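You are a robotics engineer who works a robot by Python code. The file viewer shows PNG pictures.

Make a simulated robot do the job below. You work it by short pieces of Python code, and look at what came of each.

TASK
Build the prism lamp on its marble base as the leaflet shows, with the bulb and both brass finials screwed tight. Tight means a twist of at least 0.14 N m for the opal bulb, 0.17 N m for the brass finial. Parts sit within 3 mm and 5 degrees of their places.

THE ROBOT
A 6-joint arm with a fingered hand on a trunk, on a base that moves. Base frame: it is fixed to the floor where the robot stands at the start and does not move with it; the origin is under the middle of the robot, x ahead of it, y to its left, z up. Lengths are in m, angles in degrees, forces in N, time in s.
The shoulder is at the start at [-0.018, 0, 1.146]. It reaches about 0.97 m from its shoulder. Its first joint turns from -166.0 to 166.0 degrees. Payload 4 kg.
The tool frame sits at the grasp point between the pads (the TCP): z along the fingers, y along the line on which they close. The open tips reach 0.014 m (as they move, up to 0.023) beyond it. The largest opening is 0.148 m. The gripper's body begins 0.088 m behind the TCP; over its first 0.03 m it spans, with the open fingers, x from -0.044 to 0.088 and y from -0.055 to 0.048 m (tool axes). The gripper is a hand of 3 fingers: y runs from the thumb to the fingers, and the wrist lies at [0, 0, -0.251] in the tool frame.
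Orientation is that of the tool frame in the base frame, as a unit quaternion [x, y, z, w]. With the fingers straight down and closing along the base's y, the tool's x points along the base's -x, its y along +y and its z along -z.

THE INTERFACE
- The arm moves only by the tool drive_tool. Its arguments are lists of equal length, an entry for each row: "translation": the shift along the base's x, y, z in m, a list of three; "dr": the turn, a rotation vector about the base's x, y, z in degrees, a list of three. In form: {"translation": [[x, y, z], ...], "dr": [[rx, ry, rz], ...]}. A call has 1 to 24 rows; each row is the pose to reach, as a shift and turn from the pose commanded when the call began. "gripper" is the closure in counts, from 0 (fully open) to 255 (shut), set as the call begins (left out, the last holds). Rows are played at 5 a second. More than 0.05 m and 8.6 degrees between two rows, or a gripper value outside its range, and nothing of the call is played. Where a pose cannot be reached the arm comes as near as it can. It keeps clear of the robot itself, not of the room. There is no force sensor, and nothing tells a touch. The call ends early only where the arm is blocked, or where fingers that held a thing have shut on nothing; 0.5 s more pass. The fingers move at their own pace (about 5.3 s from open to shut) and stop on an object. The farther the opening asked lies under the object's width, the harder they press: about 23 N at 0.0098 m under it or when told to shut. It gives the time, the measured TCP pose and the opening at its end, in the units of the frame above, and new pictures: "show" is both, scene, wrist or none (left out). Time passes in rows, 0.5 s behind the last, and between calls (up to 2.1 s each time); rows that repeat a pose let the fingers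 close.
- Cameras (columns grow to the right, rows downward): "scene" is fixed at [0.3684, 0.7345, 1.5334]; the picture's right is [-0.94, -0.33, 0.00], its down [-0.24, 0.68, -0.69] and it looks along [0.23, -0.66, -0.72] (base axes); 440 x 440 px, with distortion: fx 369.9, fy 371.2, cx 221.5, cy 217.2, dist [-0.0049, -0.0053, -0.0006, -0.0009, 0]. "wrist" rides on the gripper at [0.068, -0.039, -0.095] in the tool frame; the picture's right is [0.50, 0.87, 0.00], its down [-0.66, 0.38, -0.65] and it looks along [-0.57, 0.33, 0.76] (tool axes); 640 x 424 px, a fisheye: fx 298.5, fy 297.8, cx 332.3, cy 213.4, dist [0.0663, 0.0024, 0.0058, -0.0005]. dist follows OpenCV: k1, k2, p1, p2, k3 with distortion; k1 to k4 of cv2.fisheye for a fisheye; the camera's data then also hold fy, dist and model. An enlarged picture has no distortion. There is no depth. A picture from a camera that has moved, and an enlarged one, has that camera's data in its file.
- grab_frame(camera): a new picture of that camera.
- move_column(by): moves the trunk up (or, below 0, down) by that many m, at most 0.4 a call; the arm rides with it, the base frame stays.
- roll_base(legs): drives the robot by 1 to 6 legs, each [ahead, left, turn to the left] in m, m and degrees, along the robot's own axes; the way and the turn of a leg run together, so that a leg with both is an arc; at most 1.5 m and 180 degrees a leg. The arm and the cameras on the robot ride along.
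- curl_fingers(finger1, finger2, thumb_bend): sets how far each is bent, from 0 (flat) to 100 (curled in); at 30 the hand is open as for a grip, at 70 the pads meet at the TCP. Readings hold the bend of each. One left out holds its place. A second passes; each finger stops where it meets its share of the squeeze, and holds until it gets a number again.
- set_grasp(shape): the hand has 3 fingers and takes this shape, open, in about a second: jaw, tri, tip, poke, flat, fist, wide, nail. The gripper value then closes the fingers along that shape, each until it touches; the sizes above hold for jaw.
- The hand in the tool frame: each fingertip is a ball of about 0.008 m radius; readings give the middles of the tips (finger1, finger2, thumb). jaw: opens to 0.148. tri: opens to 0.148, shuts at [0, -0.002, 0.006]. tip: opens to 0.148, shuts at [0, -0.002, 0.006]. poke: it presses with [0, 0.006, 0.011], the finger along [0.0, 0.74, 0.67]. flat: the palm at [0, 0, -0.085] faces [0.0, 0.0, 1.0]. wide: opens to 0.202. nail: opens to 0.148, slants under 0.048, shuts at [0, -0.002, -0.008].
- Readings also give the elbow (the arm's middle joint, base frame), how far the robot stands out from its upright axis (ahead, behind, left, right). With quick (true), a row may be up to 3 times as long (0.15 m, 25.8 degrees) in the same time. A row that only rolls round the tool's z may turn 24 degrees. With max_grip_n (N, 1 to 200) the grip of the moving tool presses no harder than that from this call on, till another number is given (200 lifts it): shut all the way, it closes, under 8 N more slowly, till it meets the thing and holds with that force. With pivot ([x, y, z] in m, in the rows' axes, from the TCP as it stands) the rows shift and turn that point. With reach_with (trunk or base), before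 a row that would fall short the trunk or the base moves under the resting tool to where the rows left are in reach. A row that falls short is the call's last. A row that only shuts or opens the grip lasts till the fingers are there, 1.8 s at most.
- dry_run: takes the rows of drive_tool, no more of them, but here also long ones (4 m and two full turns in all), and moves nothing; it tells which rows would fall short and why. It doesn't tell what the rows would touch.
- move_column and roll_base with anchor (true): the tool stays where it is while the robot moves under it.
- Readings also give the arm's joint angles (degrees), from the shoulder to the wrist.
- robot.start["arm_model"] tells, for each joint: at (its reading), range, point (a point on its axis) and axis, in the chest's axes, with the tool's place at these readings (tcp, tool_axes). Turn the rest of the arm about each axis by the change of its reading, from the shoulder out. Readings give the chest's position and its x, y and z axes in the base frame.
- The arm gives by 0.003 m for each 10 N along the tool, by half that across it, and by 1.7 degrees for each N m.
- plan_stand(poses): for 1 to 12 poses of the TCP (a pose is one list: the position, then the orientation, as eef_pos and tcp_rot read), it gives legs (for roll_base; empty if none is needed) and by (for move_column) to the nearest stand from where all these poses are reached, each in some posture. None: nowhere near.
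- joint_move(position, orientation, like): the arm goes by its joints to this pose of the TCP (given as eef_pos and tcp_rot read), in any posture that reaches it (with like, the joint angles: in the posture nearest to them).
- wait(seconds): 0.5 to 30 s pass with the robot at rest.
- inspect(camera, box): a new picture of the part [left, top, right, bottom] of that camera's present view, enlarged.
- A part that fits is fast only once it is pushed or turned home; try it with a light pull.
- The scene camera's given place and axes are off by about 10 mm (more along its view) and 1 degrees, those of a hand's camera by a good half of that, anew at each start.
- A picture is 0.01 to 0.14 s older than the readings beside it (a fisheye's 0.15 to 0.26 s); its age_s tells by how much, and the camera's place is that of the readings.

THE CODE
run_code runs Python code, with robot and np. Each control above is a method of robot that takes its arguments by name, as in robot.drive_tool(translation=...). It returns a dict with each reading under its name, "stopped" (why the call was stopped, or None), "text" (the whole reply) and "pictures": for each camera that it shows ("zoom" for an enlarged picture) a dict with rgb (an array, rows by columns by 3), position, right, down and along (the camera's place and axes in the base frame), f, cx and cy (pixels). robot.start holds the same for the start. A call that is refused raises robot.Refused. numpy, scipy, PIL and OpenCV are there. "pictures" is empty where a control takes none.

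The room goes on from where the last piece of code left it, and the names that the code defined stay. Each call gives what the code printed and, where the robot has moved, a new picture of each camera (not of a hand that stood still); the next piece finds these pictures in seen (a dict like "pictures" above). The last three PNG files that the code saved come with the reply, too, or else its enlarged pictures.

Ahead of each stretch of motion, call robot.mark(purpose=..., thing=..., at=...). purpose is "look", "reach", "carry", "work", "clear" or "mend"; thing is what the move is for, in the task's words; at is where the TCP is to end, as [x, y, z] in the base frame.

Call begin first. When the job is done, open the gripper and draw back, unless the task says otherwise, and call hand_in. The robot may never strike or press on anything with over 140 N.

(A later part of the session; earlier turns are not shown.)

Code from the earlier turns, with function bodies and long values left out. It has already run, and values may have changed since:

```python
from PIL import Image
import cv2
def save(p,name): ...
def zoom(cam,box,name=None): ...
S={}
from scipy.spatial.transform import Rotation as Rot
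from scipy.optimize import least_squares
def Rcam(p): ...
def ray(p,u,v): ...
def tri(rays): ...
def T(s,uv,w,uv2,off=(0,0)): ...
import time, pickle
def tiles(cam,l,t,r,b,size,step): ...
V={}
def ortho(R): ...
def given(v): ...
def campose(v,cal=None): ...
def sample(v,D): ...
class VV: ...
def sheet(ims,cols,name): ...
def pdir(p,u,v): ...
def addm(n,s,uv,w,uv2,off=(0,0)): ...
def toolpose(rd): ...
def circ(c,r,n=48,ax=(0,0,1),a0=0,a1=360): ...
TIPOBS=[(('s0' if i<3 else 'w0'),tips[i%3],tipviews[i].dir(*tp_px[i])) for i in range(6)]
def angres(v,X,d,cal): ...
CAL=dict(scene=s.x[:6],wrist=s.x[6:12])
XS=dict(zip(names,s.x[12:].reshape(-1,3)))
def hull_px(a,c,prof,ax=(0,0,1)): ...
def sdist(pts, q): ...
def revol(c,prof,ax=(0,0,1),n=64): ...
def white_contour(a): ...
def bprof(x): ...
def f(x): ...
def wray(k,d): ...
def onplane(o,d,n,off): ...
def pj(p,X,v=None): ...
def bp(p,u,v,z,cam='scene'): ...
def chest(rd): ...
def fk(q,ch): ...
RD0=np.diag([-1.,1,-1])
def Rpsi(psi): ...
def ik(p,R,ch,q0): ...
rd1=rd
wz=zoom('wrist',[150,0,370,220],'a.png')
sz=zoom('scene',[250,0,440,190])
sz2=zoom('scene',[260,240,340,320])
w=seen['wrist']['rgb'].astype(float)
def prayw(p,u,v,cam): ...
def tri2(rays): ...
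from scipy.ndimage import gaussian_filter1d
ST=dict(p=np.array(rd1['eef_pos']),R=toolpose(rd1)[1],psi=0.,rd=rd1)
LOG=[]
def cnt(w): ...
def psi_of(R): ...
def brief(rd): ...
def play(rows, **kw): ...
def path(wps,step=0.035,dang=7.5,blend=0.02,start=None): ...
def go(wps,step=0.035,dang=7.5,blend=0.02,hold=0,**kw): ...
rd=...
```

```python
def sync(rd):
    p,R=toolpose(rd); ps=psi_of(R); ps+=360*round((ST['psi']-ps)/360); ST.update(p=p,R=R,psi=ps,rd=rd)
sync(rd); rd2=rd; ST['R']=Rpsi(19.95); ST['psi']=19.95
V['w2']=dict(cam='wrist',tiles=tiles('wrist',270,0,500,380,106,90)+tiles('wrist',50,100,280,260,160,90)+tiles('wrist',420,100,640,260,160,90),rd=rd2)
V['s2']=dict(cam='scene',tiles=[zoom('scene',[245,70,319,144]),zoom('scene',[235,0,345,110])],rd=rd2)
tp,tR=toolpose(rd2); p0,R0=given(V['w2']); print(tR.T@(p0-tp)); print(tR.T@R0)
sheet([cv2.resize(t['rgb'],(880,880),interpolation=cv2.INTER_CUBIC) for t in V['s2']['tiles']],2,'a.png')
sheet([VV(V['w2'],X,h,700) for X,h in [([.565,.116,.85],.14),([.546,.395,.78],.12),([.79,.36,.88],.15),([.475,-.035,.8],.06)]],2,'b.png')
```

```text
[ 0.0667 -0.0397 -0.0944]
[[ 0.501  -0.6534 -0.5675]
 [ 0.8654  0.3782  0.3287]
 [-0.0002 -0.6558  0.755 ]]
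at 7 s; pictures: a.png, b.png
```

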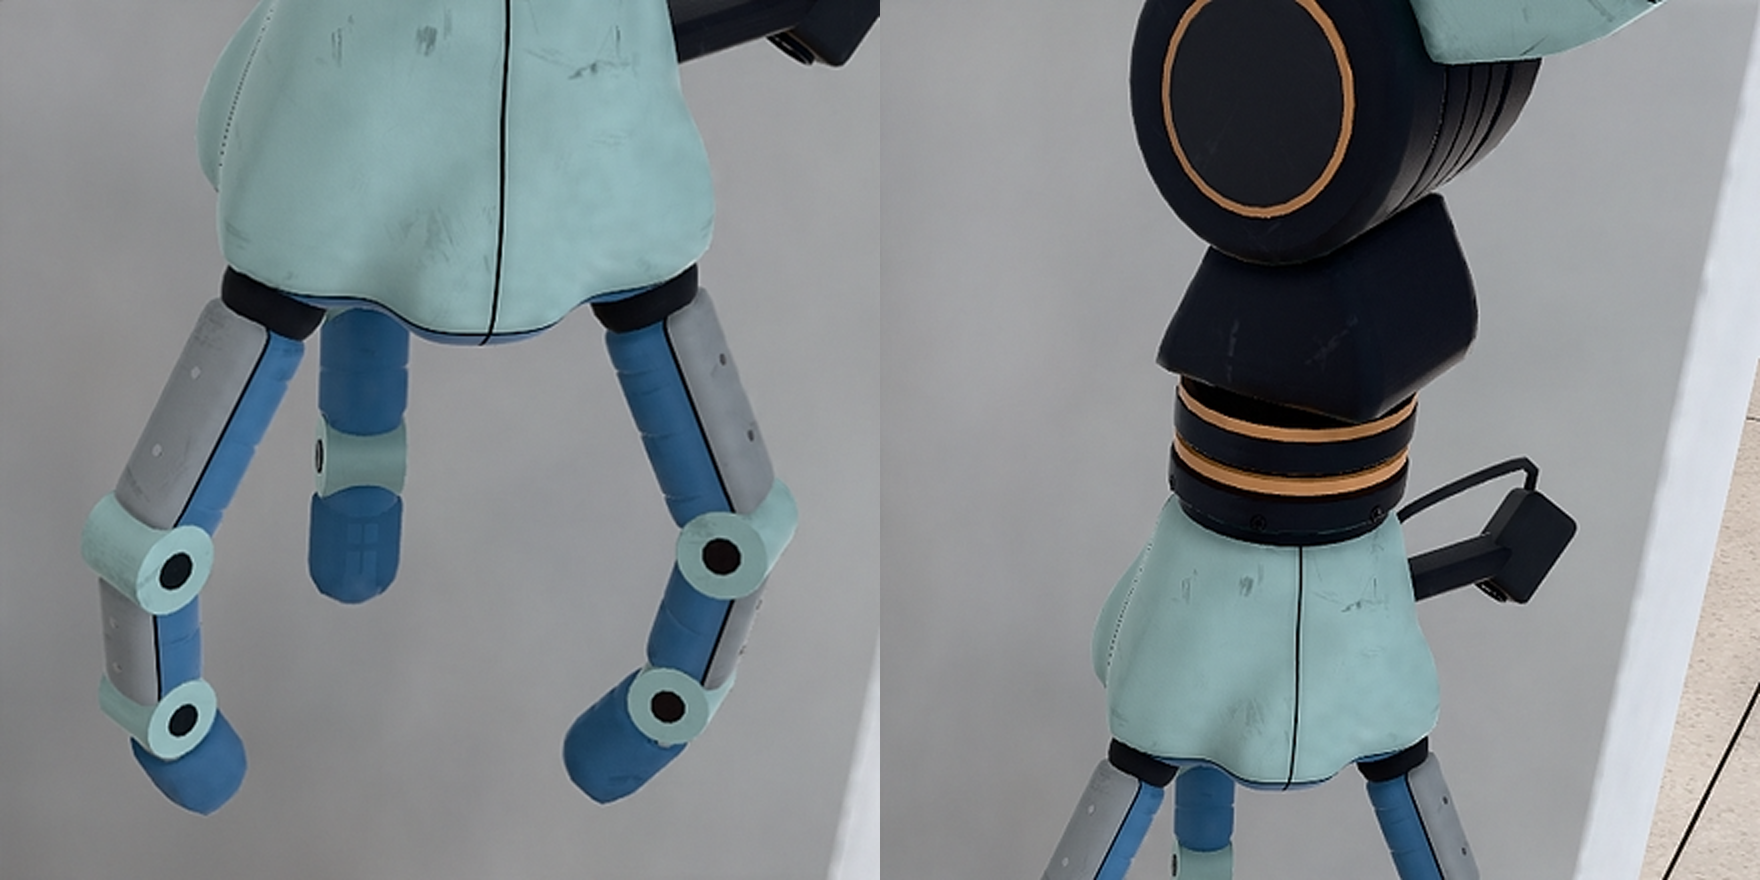

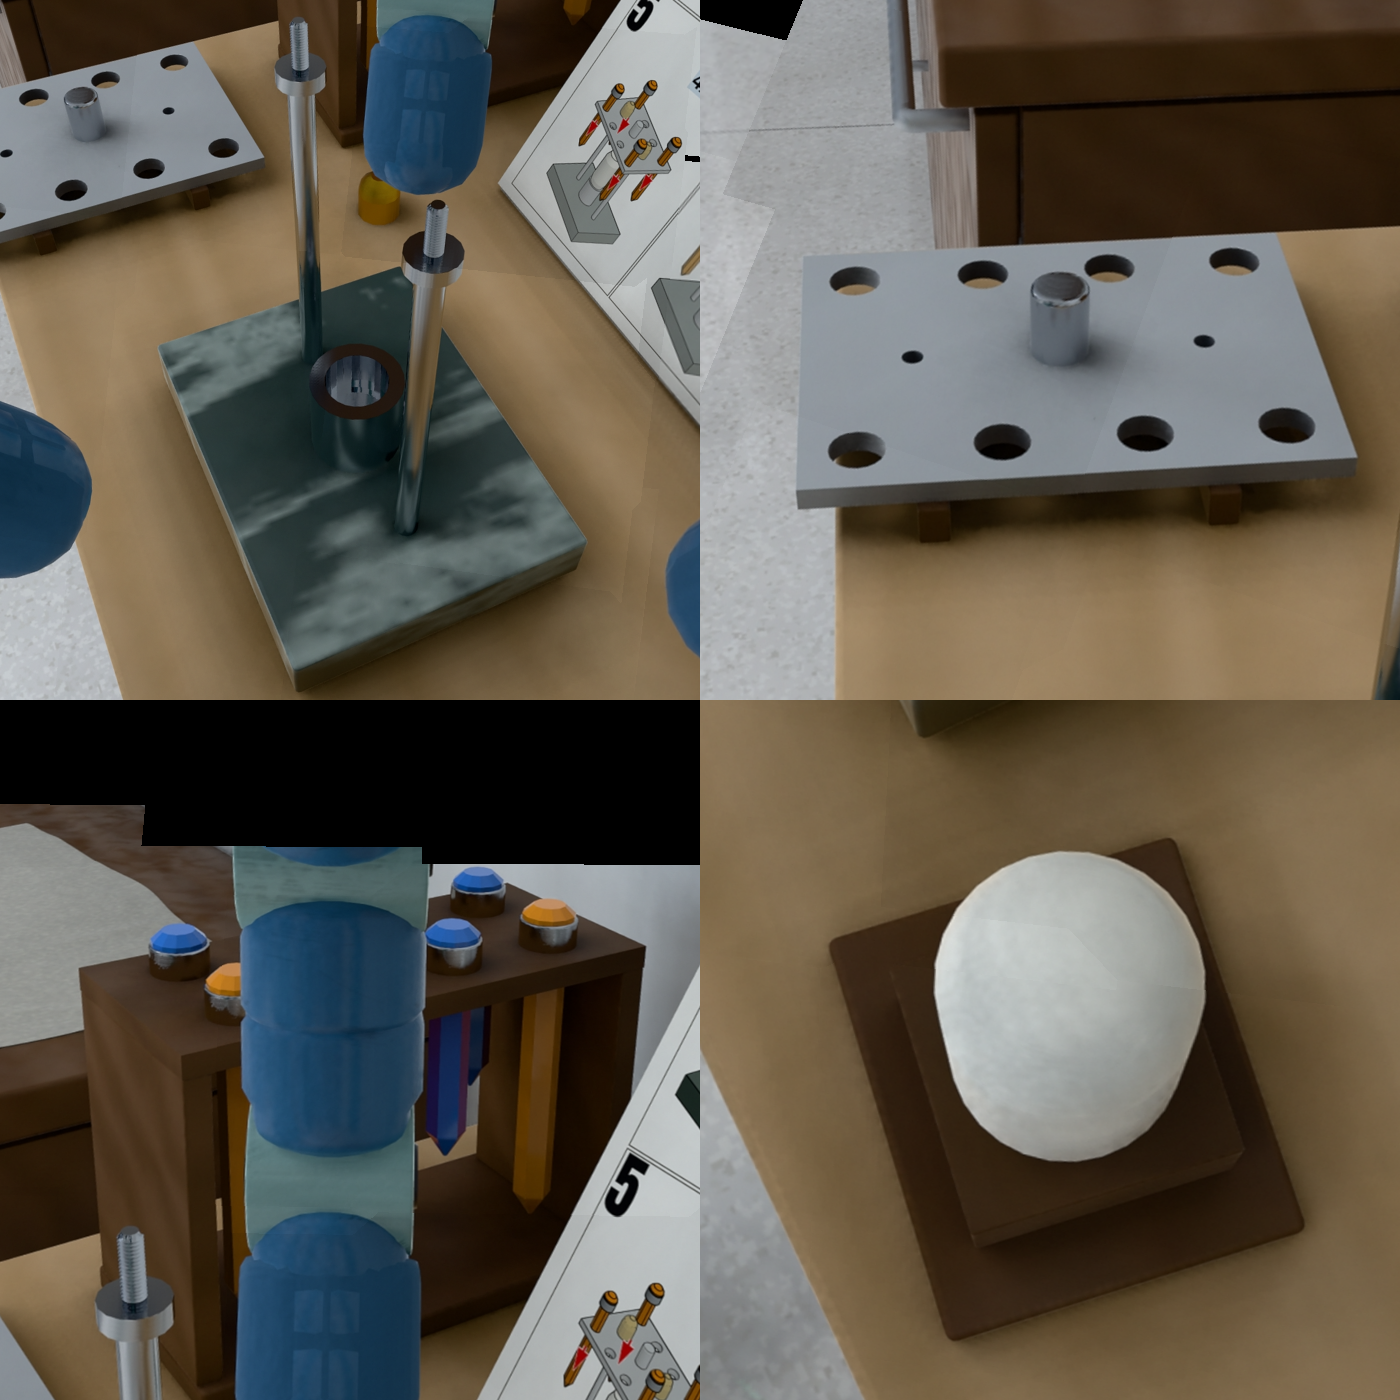

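```python
def E2(yaw): return np.array([np.cos(yaw),np.sin(yaw),0]),np.array([-np.sin(yaw),np.cos(yaw),0])
Z=np.array([0,0,1.])
pc=np.mean([XS[k] for k in ['p1','p2','p3','p4']],0); e1,e2=E2(np.radians(-7))
for uv in [(241,818),(348,864),(457,912),(572,960),(105,1036),(217,1090),(334,1145),(455,1202),(220,943),(467,1054)]:
    X=bp(S['plate'],(uv[0]+.5)/1.5-.5,(uv[1]-660+.5)/1.5-.5,pc[2])-pc; print(round(X@e1,4),round(X@e2,4))
G=dict(bx=.5650,by=.1157,byaw=np.radians(83),zslab=.785,zsock=.827,zcol=.947,dp=.05,rso=.02,rsi=.0135,rpost=.005,rcol=.009,rstud=.003,sa=.088,sb=.065,
 px=pc[0],py=pc[1],pyaw=np.radians(-7),pz=pc[2],pa=.088,pb=.0665,pth=.006,hx1=.0235,hx2=.0705,hy=.049,rh=.009,rsm=.0037,rk=.01,hk=.027,
 kx=.8005,ky=.366,kyaw=np.radians(-6.7),kz=.916,ka=.11,kb=.051,
 ux=.4745,uy=-.0345,uz=.862,ur0=.0136,ur=.02,uh1=.011,uh2=.058,uh3=.073,ur3=.016)
# primitives: f(G,campos)->(points,tangents)
def pcirc(c,r,n=32,ax=Z):
    P=circ(c,r,n,ax); Tn=np.cross(ax,P-c); return P,Tn/np.linalg.norm(Tn,axis=1,keepdims=True)
def pline(a,b,n=16,m=.06):
    t=np.linspace(m,1-m,n)[:,None]; d=(b-a)/np.linalg.norm(b-a); return a+(b-a)*t,np.tile(d,(n,1))
def psil(a,b,r,cam,n=8):
    ax=(b-a)/np.linalg.norm(b-a); w=cam-a; w=w-ax*(w@ax); D=np.linalg.norm(w); w/=D; s=np.cross(ax,w); c=r/D
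    o=[pline(a+r*(c*w+k*np.sqrt(1-c*c)*s),b+r*(c*w+k*np.sqrt(1-c*c)*s),n) for k in (1,-1)]
    return np.vstack([o[0][0],o[1][0]]),np.vstack([o[0][1],o[1][1]])
def parc(c,r,cam,a0,a1,n=16,ax=Z):
    # angles from the direction toward the camera
    w=cam-c; w=w-ax*(w@ax); w/=np.linalg.norm(w); s=np.cross(ax,w); a=np.radians(np.linspace(a0,a1,n))[:,None]
    return c+r*(np.cos(a)*w+np.sin(a)*s),-np.sin(a)*w+np.cos(a)*s
def m_base(G,cam,sock=True):
    e1,e2=E2(G['byaw']); c=np.array([G['bx'],G['by'],0]); o={}
    if sock:
        o['so']=pcirc(c+Z*G['zsock'],G['rso']); o['si']=pcirc(c+Z*G['zsock'],G['rsi'])
    for k in (1,-1):
        q=c+k*G['dp']*e1
        o['post%d'%k]=psil(q+Z*(G['zslab']+.01),q+Z*(G['zcol']-.025),G['rpost'],cam,12)
        o['col%d'%k]=pcirc(q+Z*G['zcol'],G['rcol'],24)
    return o
def m_plate(G,cam,c=None,Rm=None):
    if c is None: e1,e2=E2(G['pyaw']); c=np.array([G['px'],G['py'],G['pz']]); ez=Z
    else: e1,e2,ez=Rm.T
    o={}
    for i,(n,t,a,b) in enumerate([(e1,e2,G['pa'],G['pb']),(-e1,e2,G['pa'],G['pb']),(e2,e1,G['pb'],G['pa']),(-e2,e1,G['pb'],G['pa'])]):
        q=c+n*a
        if (cam-q)@n>0: q=q-ez*G['pth']
        o['pe%d'%i]=pline(q-t*b,q+t*b,20)
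    for i,x in enumerate([-G['hx2'],-G['hx1'],G['hx1'],G['hx2']]):
        for j in (1,-1): o['ph%d%d'%(i,j)]=parc(c+x*e1+j*G['hy']*e2,G['rh'],cam,-100,100,14,ez)
    for k in (1,-1): o['ps%d'%k]=parc(c+k*G['dp']*e1,G['rsm'],cam,-165,165,12,ez)
    return o
def m_rack(G,cam):
    e1,e2=E2(G['kyaw']); c=np.array([G['kx'],G['ky'],G['kz']]); o={}
    for i,(n,t,a,b) in enumerate([(e1,e2,G['ka'],G['kb']),(-e1,e2,G['ka'],G['kb']),(e2,e1,G['kb'],G['ka']),(-e2,e1,G['kb'],G['ka'])]):
        q=c+n*a
        if (cam-q)@n<0: o['ke%d'%i]=pline(q-t*b,q+t*b,20)
    return o
def m_bulb(G,cam,c=None,ax=Z):
    if c is None: c=np.array([G['ux'],G['uy'],G['uz']])
    o={}
    o['us']=psil(c-ax*G['uh2'],c-ax*G['uh1'],G['ur'],cam,14)
    w=cam-c; el=np.degrees(np.arcsin(w@ax/np.linalg.norm(w)))
    o['ut']=parc(c,G['ur0'],cam,155,205,8,ax) if el<52 else parc(c-ax*G['uh1'],G['ur'],cam,100,260,16,ax)
    if el<68: o['ub']=parc(c-ax*G['uh3'],G['ur3'],cam,-35,35,8,ax)
    return o
def finger_pts(r):
    # base, mid knuckle, distal knuckle, tip in (r,z)
    k=np.interp(r,[.008,.045,.082],[0,1,2])
    tab=np.array(FT); return np.array([[np.interp(k,[0,1,2],tab[:,i,j]) for j in range(2)] for i in range(4)])
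FT=[[(.037,-.09),(.046,-.039),(.029,-.008),(.008,.006)],[(.037,-.09),(.065,-.046),(.060,-.012),(.045,.006)],[(.037,-.09),(.0666,-.048),(.078,-.0165),(.082,.006)]]
FAZ=np.radians([30,150,-90])
def hand_caps(p,R,rs):
    caps=[]
    for az,r in zip(FAZ,rs):
        f=finger_pts(r); P=np.stack([f[:,0]*np.cos(az),f[:,0]*np.sin(az),f[:,1]],1)@R.T+p
        caps+=[(P[i],P[i+1],.012) for i in range(3)]
    return caps
def occluders(v):
    caps=list(v.get('occ',[]))
    if 'rd' in v:
        p,R=toolpose(v['rd']); caps+=hand_caps(p,R,np.linalg.norm(np.array(v['rd']['fingertips'])[:,:2],axis=1))
        if v['cam']=='scene': caps.append((p-R[:,2]*.11,p-R[:,2]*.3,.05))
    return caps
def occluded(cam,P,caps):
    out=np.zeros(len(P),bool); D=P-cam; L=np.linalg.norm(D,axis=1); D=D/L[:,None]
    for a,b,r in caps:
        for t in np.linspace(0,1,max(2,int(np.linalg.norm(b-a)/r*2)+1)):
            c=a+(b-a)*t-cam; s=D@c; out|=(s>0)&(s<L)&(c@c-s*s<r*r)
    return out
def measure(v,model,G,rng,thr=6,skip=()):
    cam,R=campose(v); prim=model(G,cam); keys=[k for k in prim if not k.startswith(tuple(skip))] if skip else list(prim)
    P=np.vstack([prim[k][0] for k in keys]); Tn=np.vstack([prim[k][1] for k in keys])
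    d=(P-cam)@R; L=np.linalg.norm(d,axis=1); d/=L[:,None]; n=np.cross(d,Tn@R); n/=np.linalg.norm(n,axis=1,keepdims=True); t=np.cross(n,d)
    px=1/1900.; K=int(np.ceil((rng/L).max()/px*2))+8; s=np.arange(-K,K+1)*px/2
    D=d[:,None,None]+n[:,None,None]*s[None,:,None,None]+t[:,None,None]*(np.array([-1,0,1.])*px)[None,None,:,None]
    im,ok=sample(v,D); im=np.sqrt(im.mean(2)+4)*16; ok=ok.all(2)
    g=np.linalg.norm(gaussian_filter1d(im,1.6,axis=1,order=1),axis=2)*2
    lim=np.maximum(rng/L,1.5*px)[:,None]; inr=np.abs(s)[None]<=lim
    ok=(ok|(np.abs(s)[None]>lim+3*px)).all(1)
    i=np.argmax(g*inr*(1-.3*(s[None]/lim)**2),1).clip(1,len(s)-2); a=np.arange(len(P)); g0,g1,g2=g[a,i-1],g[a,i],g[a,i+1]
    good=ok&(g1>thr)&(g1>=g0*.97)&(g1>=g2*.97)&~occluded(cam,P,occluders(v))
    off=s[i]+px/2*np.clip(.5*(g0-g2)/np.minimum(g0-2*g1+g2,-1e-6),-1,1)
    return dict(v=v,model=model,keys=keys,good=good,m=(d+n*off[:,None])[good],n=n[good],L=L[good])
def eres(M,G,cal=None):
    cam,R=campose(M['v'],cal); prim=M['model'](G,cam); P=np.vstack([prim[k][0] for k in M['keys']])[M['good']]
    d=(P-cam)@R; d/=np.linalg.norm(d,axis=1,keepdims=True); return ((d-M['m'])*M['n']).sum(1)
def overlay(a,Ms,G):
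    for M in Ms:
        if M['v'] is a.v:
            cam,R=campose(a.v); prim=M['model'](G,cam)
            a.dots(np.vstack([prim[k][0] for k in M['keys']]),(255,0,0),1.5); a.dots(cam+(M['m']*M['L'][:,None])@R.T,(0,255,0),1)
    return a
def ba(pairs,G,free,rngs,cal=True,adj=(),extra=None,prior=0.004,verbose=True):
    global CAL
    G0=dict(G)
    for rng in rngs:
        Ms=[measure(V[k],m,G,rng) for k,m in pairs]
        nf=len(free)
        def unpack(x):
            g=dict(G); g.update(zip(free,x[:nf])); j=nf; c=CAL
            if cal: c=dict(scene=x[j:j+6],wrist=x[j+6:j+12]); j+=12
            for k in adj: V[k]['adj']=x[j:j+6]; j+=6
            return g,c
        def f(x):
            g,c=unpack(x); r=[]
            for M in Ms:
                e=eres(M,g,c)/np.hypot(np.hypot(0.0004,0.00012/M['L']),rng/5/M['L']); r.append(np.sign(e)*np.sqrt(np.log1p(e*e)))
            r.append(np.array([(g[k]-G0[k])/(0.1 if ('yaw' in k or 'tilt' in k) else prior*3) for k in free]))
            if cal: r+= [c['scene']/[.01,.01,.02,.017,.017,.017],c['wrist']/[.006,.006,.012,.01,.01,.01]]
            for k in adj: r.append(V[k]['adj']/ADJS)
            if extra: r.append(extra(g,c))
            return np.concatenate(r)
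        x0=np.concatenate([[G[k] for k in free]]+([CAL['scene'],CAL['wrist']] if cal else [])+[V[k].get('adj',np.zeros(6)) for k in adj])
        s=least_squares(f,x0,x_scale=1e-3,max_nfev=25); g,CAL=unpack(s.x); G.update(g)
        if verbose: print('rng',rng,'med mm',[round(float(np.median(np.abs(eres(M,G)*M['L'])))*1000,2) if M['good'].any() else None for M in Ms])
    ba.sd=np.sqrt(np.diag(np.linalg.pinv(s.jac.T@s.jac)))
    return Ms
def tipextra(g,c): return np.concatenate([angres(V[k],X,d,c)/(0.002 if k[0]=='s' else 0.008) for k,X,d in TIPOBS])
pairs=[(k,m) for k in ['s0','w0','w1','w2'] for m in (m_base,m_plate,m_rack,m_bulb)]
Ms=[measure(V[k],m,G,0.002) for k,m in pairs]
sheet([overlay(VV(V[k],X,h,600),Ms,G) for k in ['s0','w2'] for X,h in [([.53,.06,.87],.13),([.546,.395,.78],.12),([.79,.36,.88],.15)]],3,'a.png')
```

```text
0.0699 -0.0488
0.0233 -0.0488
-0.0228 -0.0484
-0.0694 -0.0489
0.0701 0.0481
0.0237 0.0484
-0.0228 0.0483
-0.0692 0.0482
0.0509 -0.0003
-0.0502 -0.0005
at 7 s; pictures: a.png
```

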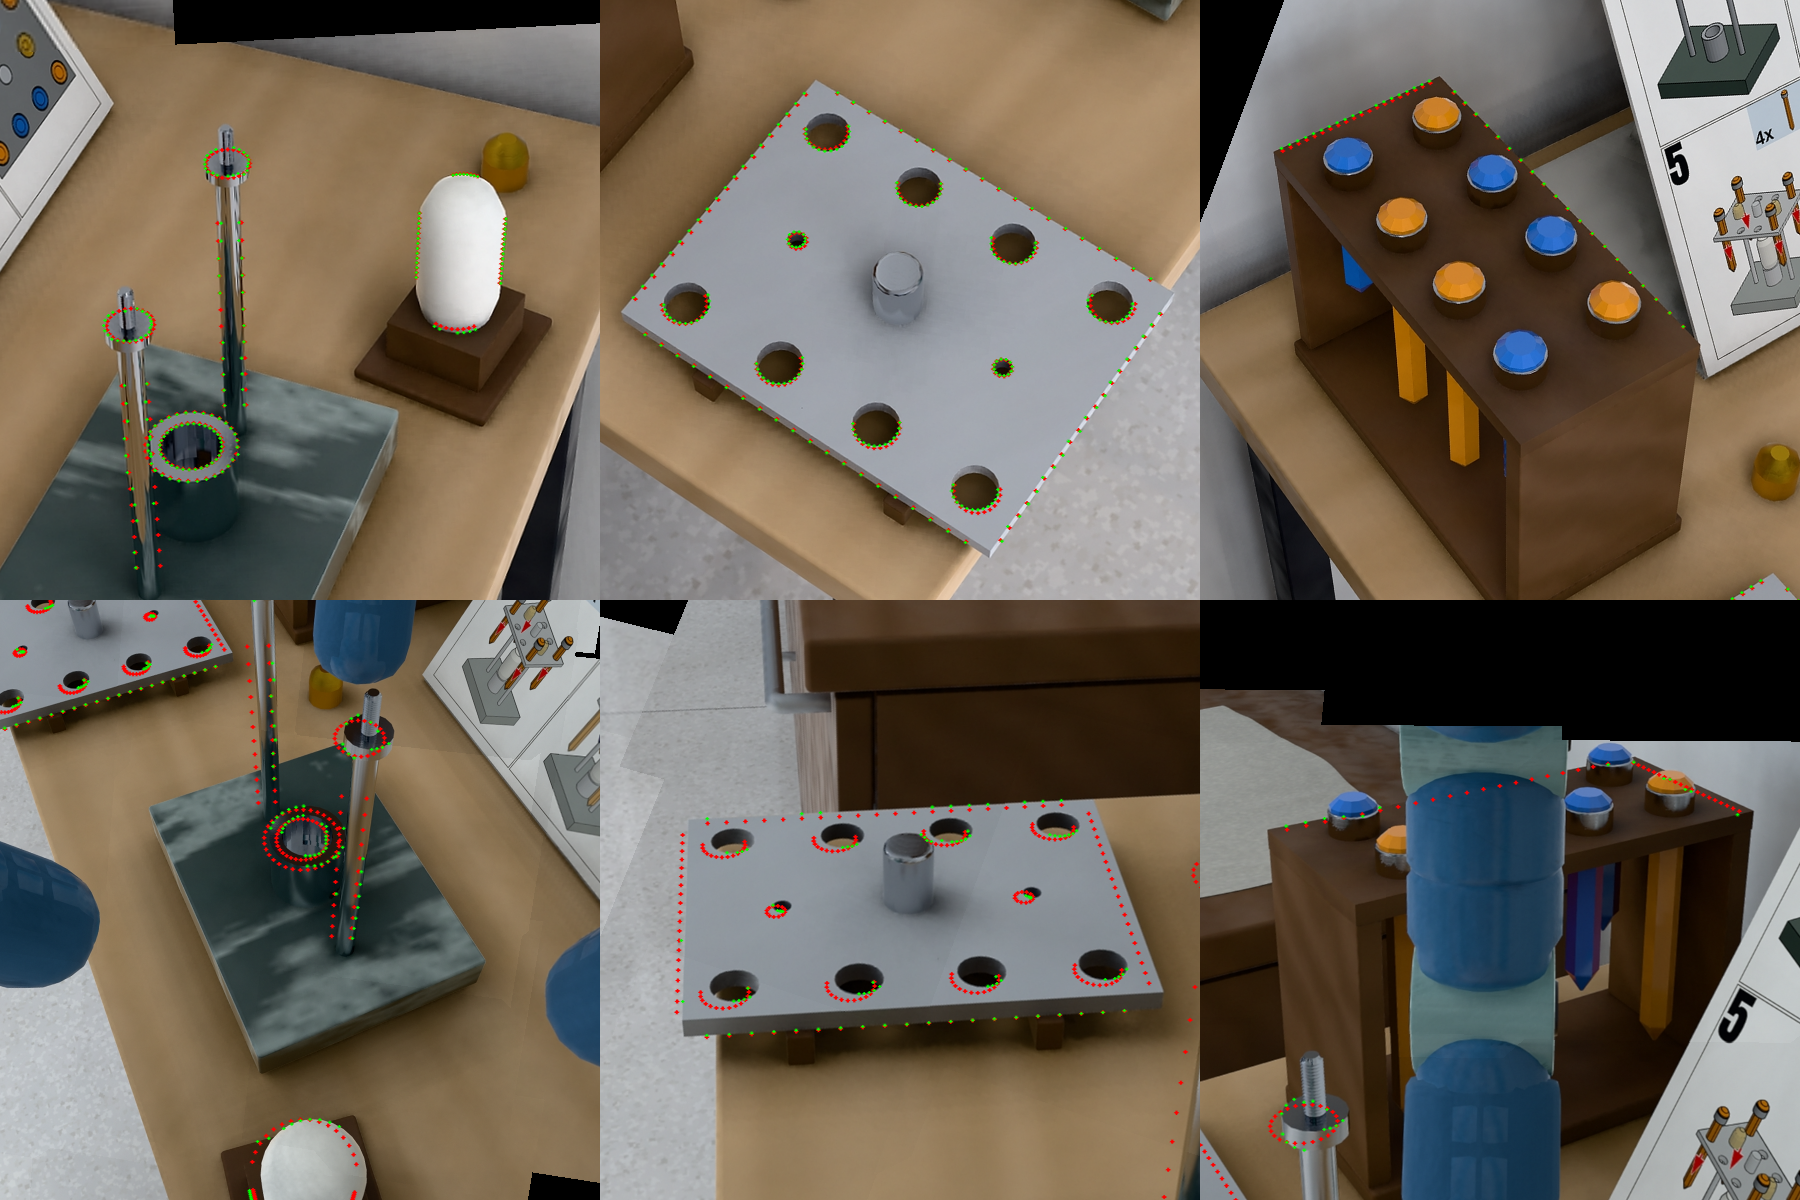

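```python
ADJS=np.array([.0005]*3+[.001]*3)
V['w2']['adj']=np.array([-.0025,0,-.002,0,0,0])
t0=time.time()
ADJS=np.array([.003]*3+[.004]*3)
for k in ['w1','w2']: ba([(k,m) for m in (m_base,m_plate,m_bulb)],G,[],[.003,.002,.0015],cal=False,adj=[k])
ADJS=np.array([.0005]*3+[.001]*3)
free=[k for k in G if k not in ('zslab','rstud','sa','sb','rk','hk','uh2','uh1','ur0','ur3')]
Ms=ba(pairs,G,free,[.002,.0012,.0008],adj=['w0','w1','w2'],extra=tipextra)
print(time.time()-t0); print({k:round(float(v),4) for k,v in G.items()}); print(CAL); print(ba.sd[:3],ba.sd[len(free):len(free)+12]); print([V[k]['adj'] for k in ['w0','w1','w2']])
sheet([overlay(VV(V[k],X,h,600),Ms,G) for k in ['s0','w2'] for X,h in [([.565,.116,.88],.09),([.546,.395,.78],.12),([.475,-.035,.82],.05)]],3,'a.png')
```

```text
rng 0.003 med mm [0.32, 0.5, 0.29]
rng 0.002 med mm [0.28, 0.42, 0.28]
rng 0.0015 med mm [0.25, 0.35, 0.27]
rng 0.003 med mm [0.26, 0.47, 0.35]
rng 0.002 med mm [0.27, 0.4, 0.26]
rng 0.0015 med mm [0.26, 0.34, 0.27]
rng 0.002 med mm [0.14, 0.1, 0.02, 0.09, 0.15, 0.12, 0.13, 0.07, 0.14, 0.07, 0.18, 0.06, 0.14, 0.07, 0.07, 0.05]
rng 0.0012 med mm [0.11, 0.07, 0.01, 0.16, 0.11, 0.08, 0.1, 0.07, 0.1, 0.08, 0.09, 0.05, 0.1, 0.06, 0.05, 0.04]
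rng 0.0008 med mm [0.09, 0.06, 0.01, 0.18, 0.1, 0.08, 0.06, 0.06, 0.08, 0.07, 0.07, 0.04, 0.08, 0.06, 0.06, 0.03]
28.05013346672058
{'bx': 0.5691, 'by': 0.1156, 'byaw': 1.4386, 'zslab': 0.785, 'zsock': 0.8266, 'zcol': 0.9478, 'dp': 0.0505, 'rso': 0.0201, 'rsi': 0.0135, 'rpost': 0.0049, 'rcol': 0.009, 'rstud': 0.003, 'sa': 0.088, 'sb': 0.065, 'px': 0.5528, 'py': 0.3958, 'pyaw': -0.1315, 'pz': 0.7779, 'pa': 0.0889, 'pb': 0.0667, 'pth': 0.008, 'hx1': 0.0232, 'hx2': 0.0697, 'hy': 0.0484, 'rh': 0.009, 'rsm': 0.0034, 'rk': 0.01, 'hk': 0.027, 'kx': 0.8047, 'ky': 0.3642, 'kyaw': -0.1316, 'kz': 0.9165, 'ka': 0.1145, 'kb': 0.0514, 'ux': 0.4769, 'uy': -0.0358, 'uz': 0.8594, 'ur0': 0.0136, 'ur': 0.0202, 'uh1': 0.011, 'uh2': 0.058, 'uh3': 0.0748, 'ur3': 0.016}
{'scene': array([-0.0076, -0.0077,  0.0051, -0.0019,  0.0201,  0.025 ]), 'wrist': array([-0.0026,  0.0006,  0.0109,  0.0006, -0.015 ,  0.0036])}
[0.0012 0.0013 0.0029] [0.0027 0.0018 0.0027 0.0011 0.0021 0.0021 0.0007 0.0007 0.0008 0.0007 0.002  0.0023]
[array([ 0.0002, -0.0005,  0.0005,  0.0006, -0.    ,  0.0002]), array([ 0.0007,  0.0004,  0.0003, -0.0005, -0.0003, -0.0001]), array([-0.0008, -0.0002, -0.0008, -0.0003,  0.0003, -0.0002])]
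at 7 s; pictures: a.png
```

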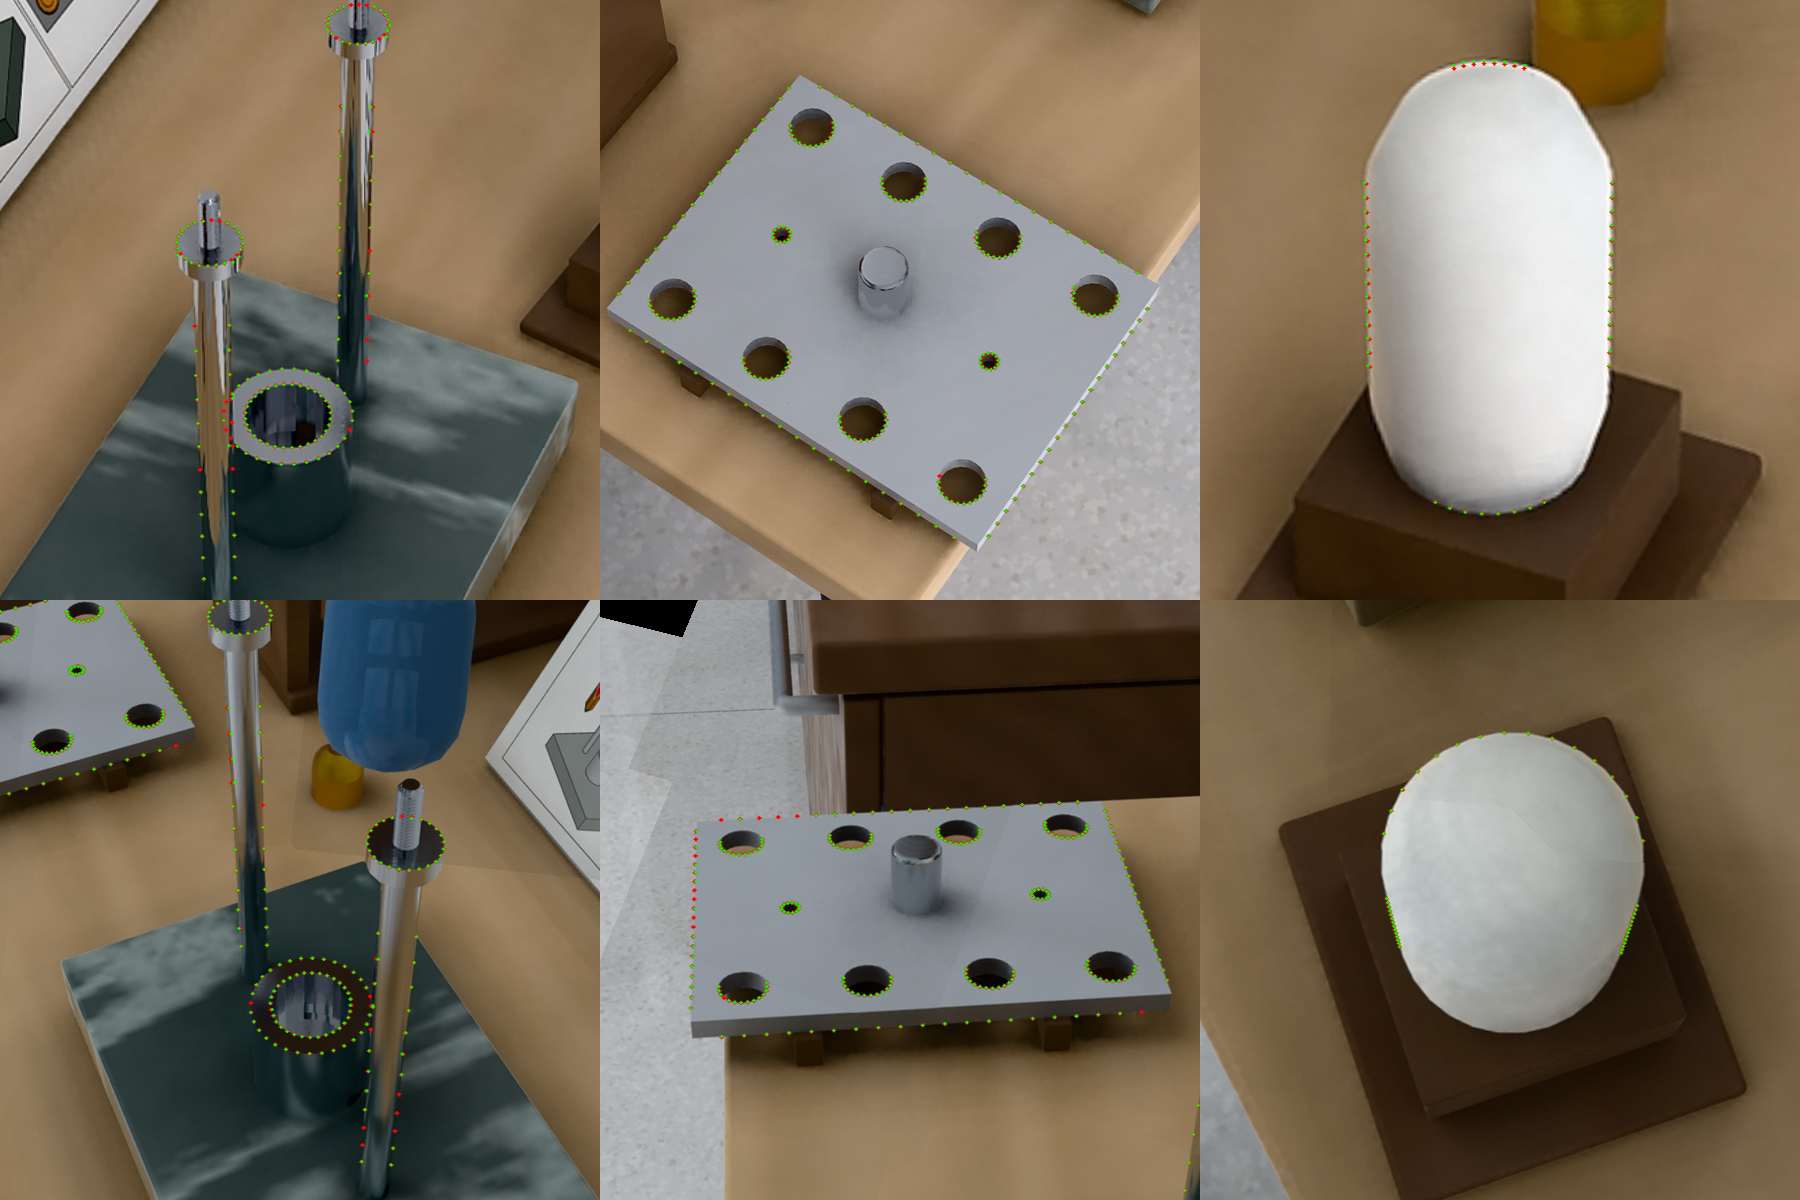

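```python
robot.mark(purpose='reach',thing='opal bulb',at=[0.476,-0.036,0.851])
rd=go([[0.476,-0.0365,0.885,50]],step=0.03,dang=6,gripper=cnt(0.062),max_grip_n=12)
def fish(rdp,X):
    v=dict(cam='wrist',tiles=[rdp]); P,R=campose(v); q=(np.array(X,float).reshape(-1,3)-P)@R
    r=np.hypot(q[:,0],q[:,1]); th=np.arctan2(r,q[:,2]); k=[0.0663,0.0024,0.0058,-0.0005]
    td=th*(1+k[0]*th**2+k[1]*th**4+k[2]*th**6+k[3]*th**8)
    return np.stack([298.5*td*q[:,0]/r+332.3,297.8*td*q[:,1]/r+213.4],1)
def spx(X):
    P,R=campose(V['s0']); q=(np.array(X,float).reshape(-1,3)-P)@R; return q[:,:2]/q[:,2:]*[369.9,371.2]+[221.5,217.2]
def shoot(name,cam,groups,size=None,pad=8):
    W,H=(440,440) if cam=='scene' else (640,424); size=size or (74 if cam=='scene' else 106); ts=[]
    if cam=='wrist': fr=robot.grab_frame(camera='wrist')['pictures']['wrist']
    for P in groups:
        q=fish(fr,P) if cam=='wrist' else spx(P)
        lo=np.maximum(q.min(0)-pad,0); hi=np.minimum(q.max(0)+pad,[W,H])
        if (hi-lo<=4).any(): continue
        c=(lo+hi)/2; h=np.maximum(hi-lo,size)/2
        ts+=tiles(cam,c[0]-h[0],c[1]-h[1],c[0]+h[0]-1e-6,c[1]+h[1]-1e-6,size,size-14)
    V[name]=dict(cam=cam,tiles=ts,rd=ST['rd'],cmd=(ST['p'].copy(),ST['R'].copy())); return V[name]
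def cyl(c,r,z0,z1): return revol([c[0],c[1],0],[(z0,r),(z1,r)],n=12)
def post(k,G=G): return np.array([G['bx'],G['by'],0])+k*G['dp']*E2(G['byaw'])[0]
def lamp_pts(): return np.vstack([cyl(post(k),.01,.79,.97) for k in (1,-1)]+[cyl(post(0),.022,.79,.83)])
def plate_pts(): return cyl([G['px'],G['py']],.1,.77,.8)
v=shoot('w3','wrist',[cyl([G['ux'],G['uy']],.022,.78,.865)],size=160)
fr=robot.grab_frame(camera='wrist')['pictures']['wrist']; t=v['tiles']
v=shoot('w3','wrist',[lamp_pts(),plate_pts()]); v['tiles']+=t
tp,tR=toolpose(rd); p0,R0=given(v); print(tR.T@(p0-tp),ST['R'].T@(p0-ST['p']),rd['fingertips'])
ADJS=np.array([.002]*3+[.003]*3)
ba([('w3',m) for m in (m_base,m_plate,m_bulb)],G,[],[.003,.002,.0015],cal=False,adj=['w3']); print(V['w3']['adj'])
ADJS=np.array([.0005]*3+[.001]*3)
pairs+=[('w3',m) for m in (m_base,m_plate,m_bulb)]
free+=['uh1']
Ms=ba(pairs,G,free,[.0015,.0008],adj=['w0','w1','w2','w3'],extra=tipextra)
print({k:round(float(v),4) for k,v in G.items()}); print(CAL); print(ba.sd[:3],ba.sd[len(free):len(free)+12]); print([V[k]['adj'] for k in ['w0','w1','w2','w3']])
sheet([overlay(VV(V[k],X,h,600),Ms,G) for k in ['w3'] for X,h in [([.565,.116,.88],.09),([.546,.395,.78],.12),([.475,-.035,.83],.05)]],3,'a.png')
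```

```text
t 9.3 pos [ 0.4754 -0.0358  0.8867] err [-0.6  0.7  1.7] rot err [-0.26  0.01  0.05] psi 50.0 w 0.0614 q [17.3, 23.0, 0.0, 133.2, 5.1, 17.8, -162.2]  
[ 0.0679 -0.0396 -0.0941] [ 0.0674 -0.0385 -0.0961] [[0.0341, 0.0184, 0.0056], [-0.034, 0.0186, 0.006], [-0.0001, -0.0386, 0.0061]]
rng 0.003 med mm [0.32, 0.22, 0.13]
rng 0.002 med mm [0.1, 0.09, 0.06]
rng 0.0015 med mm [0.1, 0.05, 0.06]
[ 0.0033  0.001  -0.0035  0.0064  0.0031 -0.0049]
rng 0.0015 med mm [0.13, 0.06, 0.02, 0.1, 0.11, 0.09, 0.08, 0.07, 0.13, 0.08, 0.09, 0.03, 0.09, 0.06, 0.03, 0.05, 0.14, 0.05, 0.04]
rng 0.0008 med mm [0.11, 0.06, 0.01, 0.08, 0.09, 0.09, 0.05, 0.05, 0.09, 0.08, 0.07, 0.03, 0.08, 0.06, 0.05, 0.04, 0.09, 0.05, 0.03]
{'bx': 0.5666, 'by': 0.1119, 'byaw': 1.4388, 'zslab': 0.785, 'zsock': 0.8301, 'zcol': 0.95, 'dp': 0.0501, 'rso': 0.0199, 'rsi': 0.0134, 'rpost': 0.0048, 'rcol': 0.0089, 'rstud': 0.003, 'sa': 0.088, 'sb': 0.065, 'px': 0.5506, 'py': 0.3896, 'pyaw': -0.1316, 'pz': 0.7817, 'pa': 0.088, 'pb': 0.0661, 'pth': 0.0079, 'hx1': 0.023, 'hx2': 0.069, 'hy': 0.048, 'rh': 0.009, 'rsm': 0.0034, 'rk': 0.01, 'hk': 0.027, 'kx': 0.8016, 'ky': 0.3582, 'kyaw': -0.132, 'kz': 0.9189, 'ka': 0.1123, 'kb': 0.0512, 'ux': 0.4753, 'uy': -0.0379, 'uz': 0.8633, 'ur0': 0.0136, 'ur': 0.02, 'uh1': 0.0125, 'uh2': 0.058, 'uh3': 0.0747, 'ur3': 0.016}
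{'scene': array([-0.0036, -0.0109,  0.013 , -0.001 ,  0.0197,  0.0254]), 'wrist': array([-0.0034, -0.0005,  0.0107, -0.0012, -0.015 ,  0.0052])}
[0.0009 0.001  0.0028] [0.0023 0.0015 0.0019 0.001  0.002  0.002  0.0006 0.0006 0.0008 0.0006 0.0018 0.0021]
[array([ 0.0005,  0.    ,  0.0005, -0.0008,  0.0008,  0.0014]), array([ 0.0008,  0.0008,  0.0002, -0.0018,  0.0004,  0.001 ]), array([-0.0021, -0.001 , -0.    , -0.0017,  0.0005,  0.0009]), array([ 0.0011,  0.0003, -0.0007,  0.0042,  0.0016, -0.0035])]
at 9 s; pictures: scene, wrist, a.png
```

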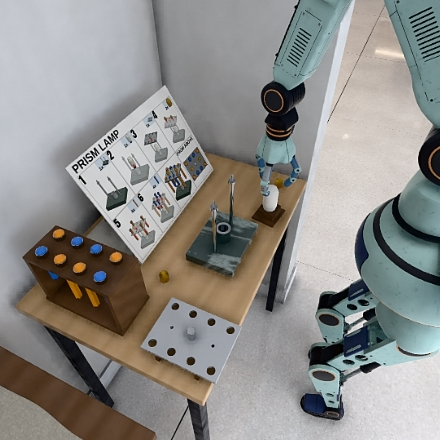

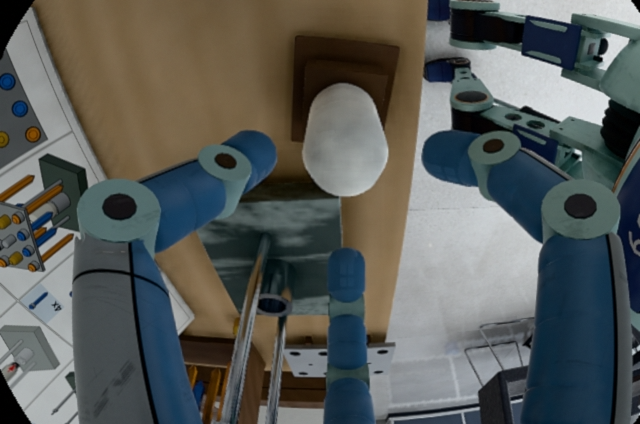

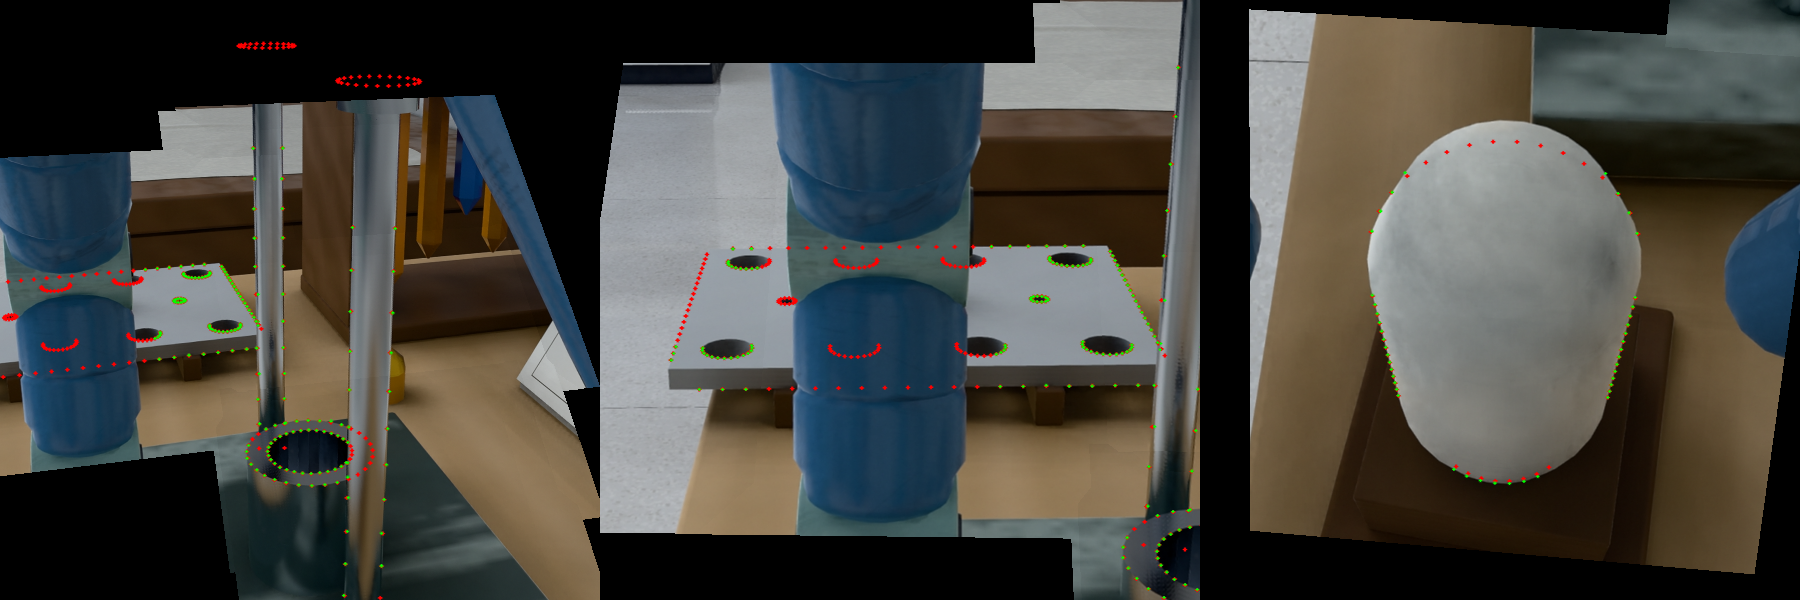

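```python
a30=np.radians(30); tl=np.arcsin(0.6545)
RN=np.array([[np.sin(a30),np.cos(a30),0],[-np.cos(tl)*np.cos(a30),np.cos(tl)*np.sin(a30),-np.sin(tl)],[-np.sin(tl)*np.cos(a30),np.sin(tl)*np.sin(a30),np.cos(tl)]]).T
PN=np.array([0.0677,-0.0395,-0.0935])
def camtool():
    c=CAL['wrist']; return PN+RN@c[:3],RN@Rot.from_rotvec(c[3:]).as_matrix()
def truetool(v):
    p,R=campose(v); pc,Rc=camtool(); Rt=R@Rc.T; return p-Rt@pc,Rt
print(camtool())
for k in ['w0','w1','w2','w3']:
    p,R=truetool(V[k]); tp,tR=toolpose(V[k]['rd']); print(k,p,(p-tp)*1000,np.degrees(Rot.from_matrix(R@tR.T).as_rotvec()))
v=V['w3']; p,R=truetool(v); tips3=np.array(rd['fingertips'])@R.T+p
v['tiles']+=[zoom('wrist',[180,110,300,230]),zoom('wrist',[410,110,530,230]),zoom('wrist',[70,160,190,280]),zoom('wrist',[520,160,640,280])]
shoot('s3','scene',[tips3])
ims=[]
for k in ['s3','w3']:
    for t in tips3:
        a=VV(V[k],t,0.025,400); a.dots(circ(t,0.008,ax=t-campose(V[k])[0])); ims.append(a)
sheet(ims,3,'a.png')
```

```text
(array([ 0.0603, -0.0391, -0.0851]), array([[ 0.488 , -0.6567, -0.575 ],
       [ 0.8728,  0.3731,  0.3146],
       [ 0.008 , -0.6554,  0.7552]]))
w0 [ 0.36   -0.1841  1.1385] [ 0.4075 -0.3357 -0.2644] [-0.0867  0.0483  0.2021]
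w1 [ 0.3789 -0.1752  1.1386] [ 0.0434  0.2826 -1.2937] [-0.0926  0.0434  0.1555]
w2 [ 0.4782 -0.034   1.0585] [-1.1654 -0.6822  0.8552] [-0.0183 -0.0271  0.1222]
w3 [ 0.4763 -0.0357  0.8865] [ 0.9185  0.0985 -0.1839] [ 0.0367  0.1135 -0.0381]
at 9 s; pictures: a.png
```

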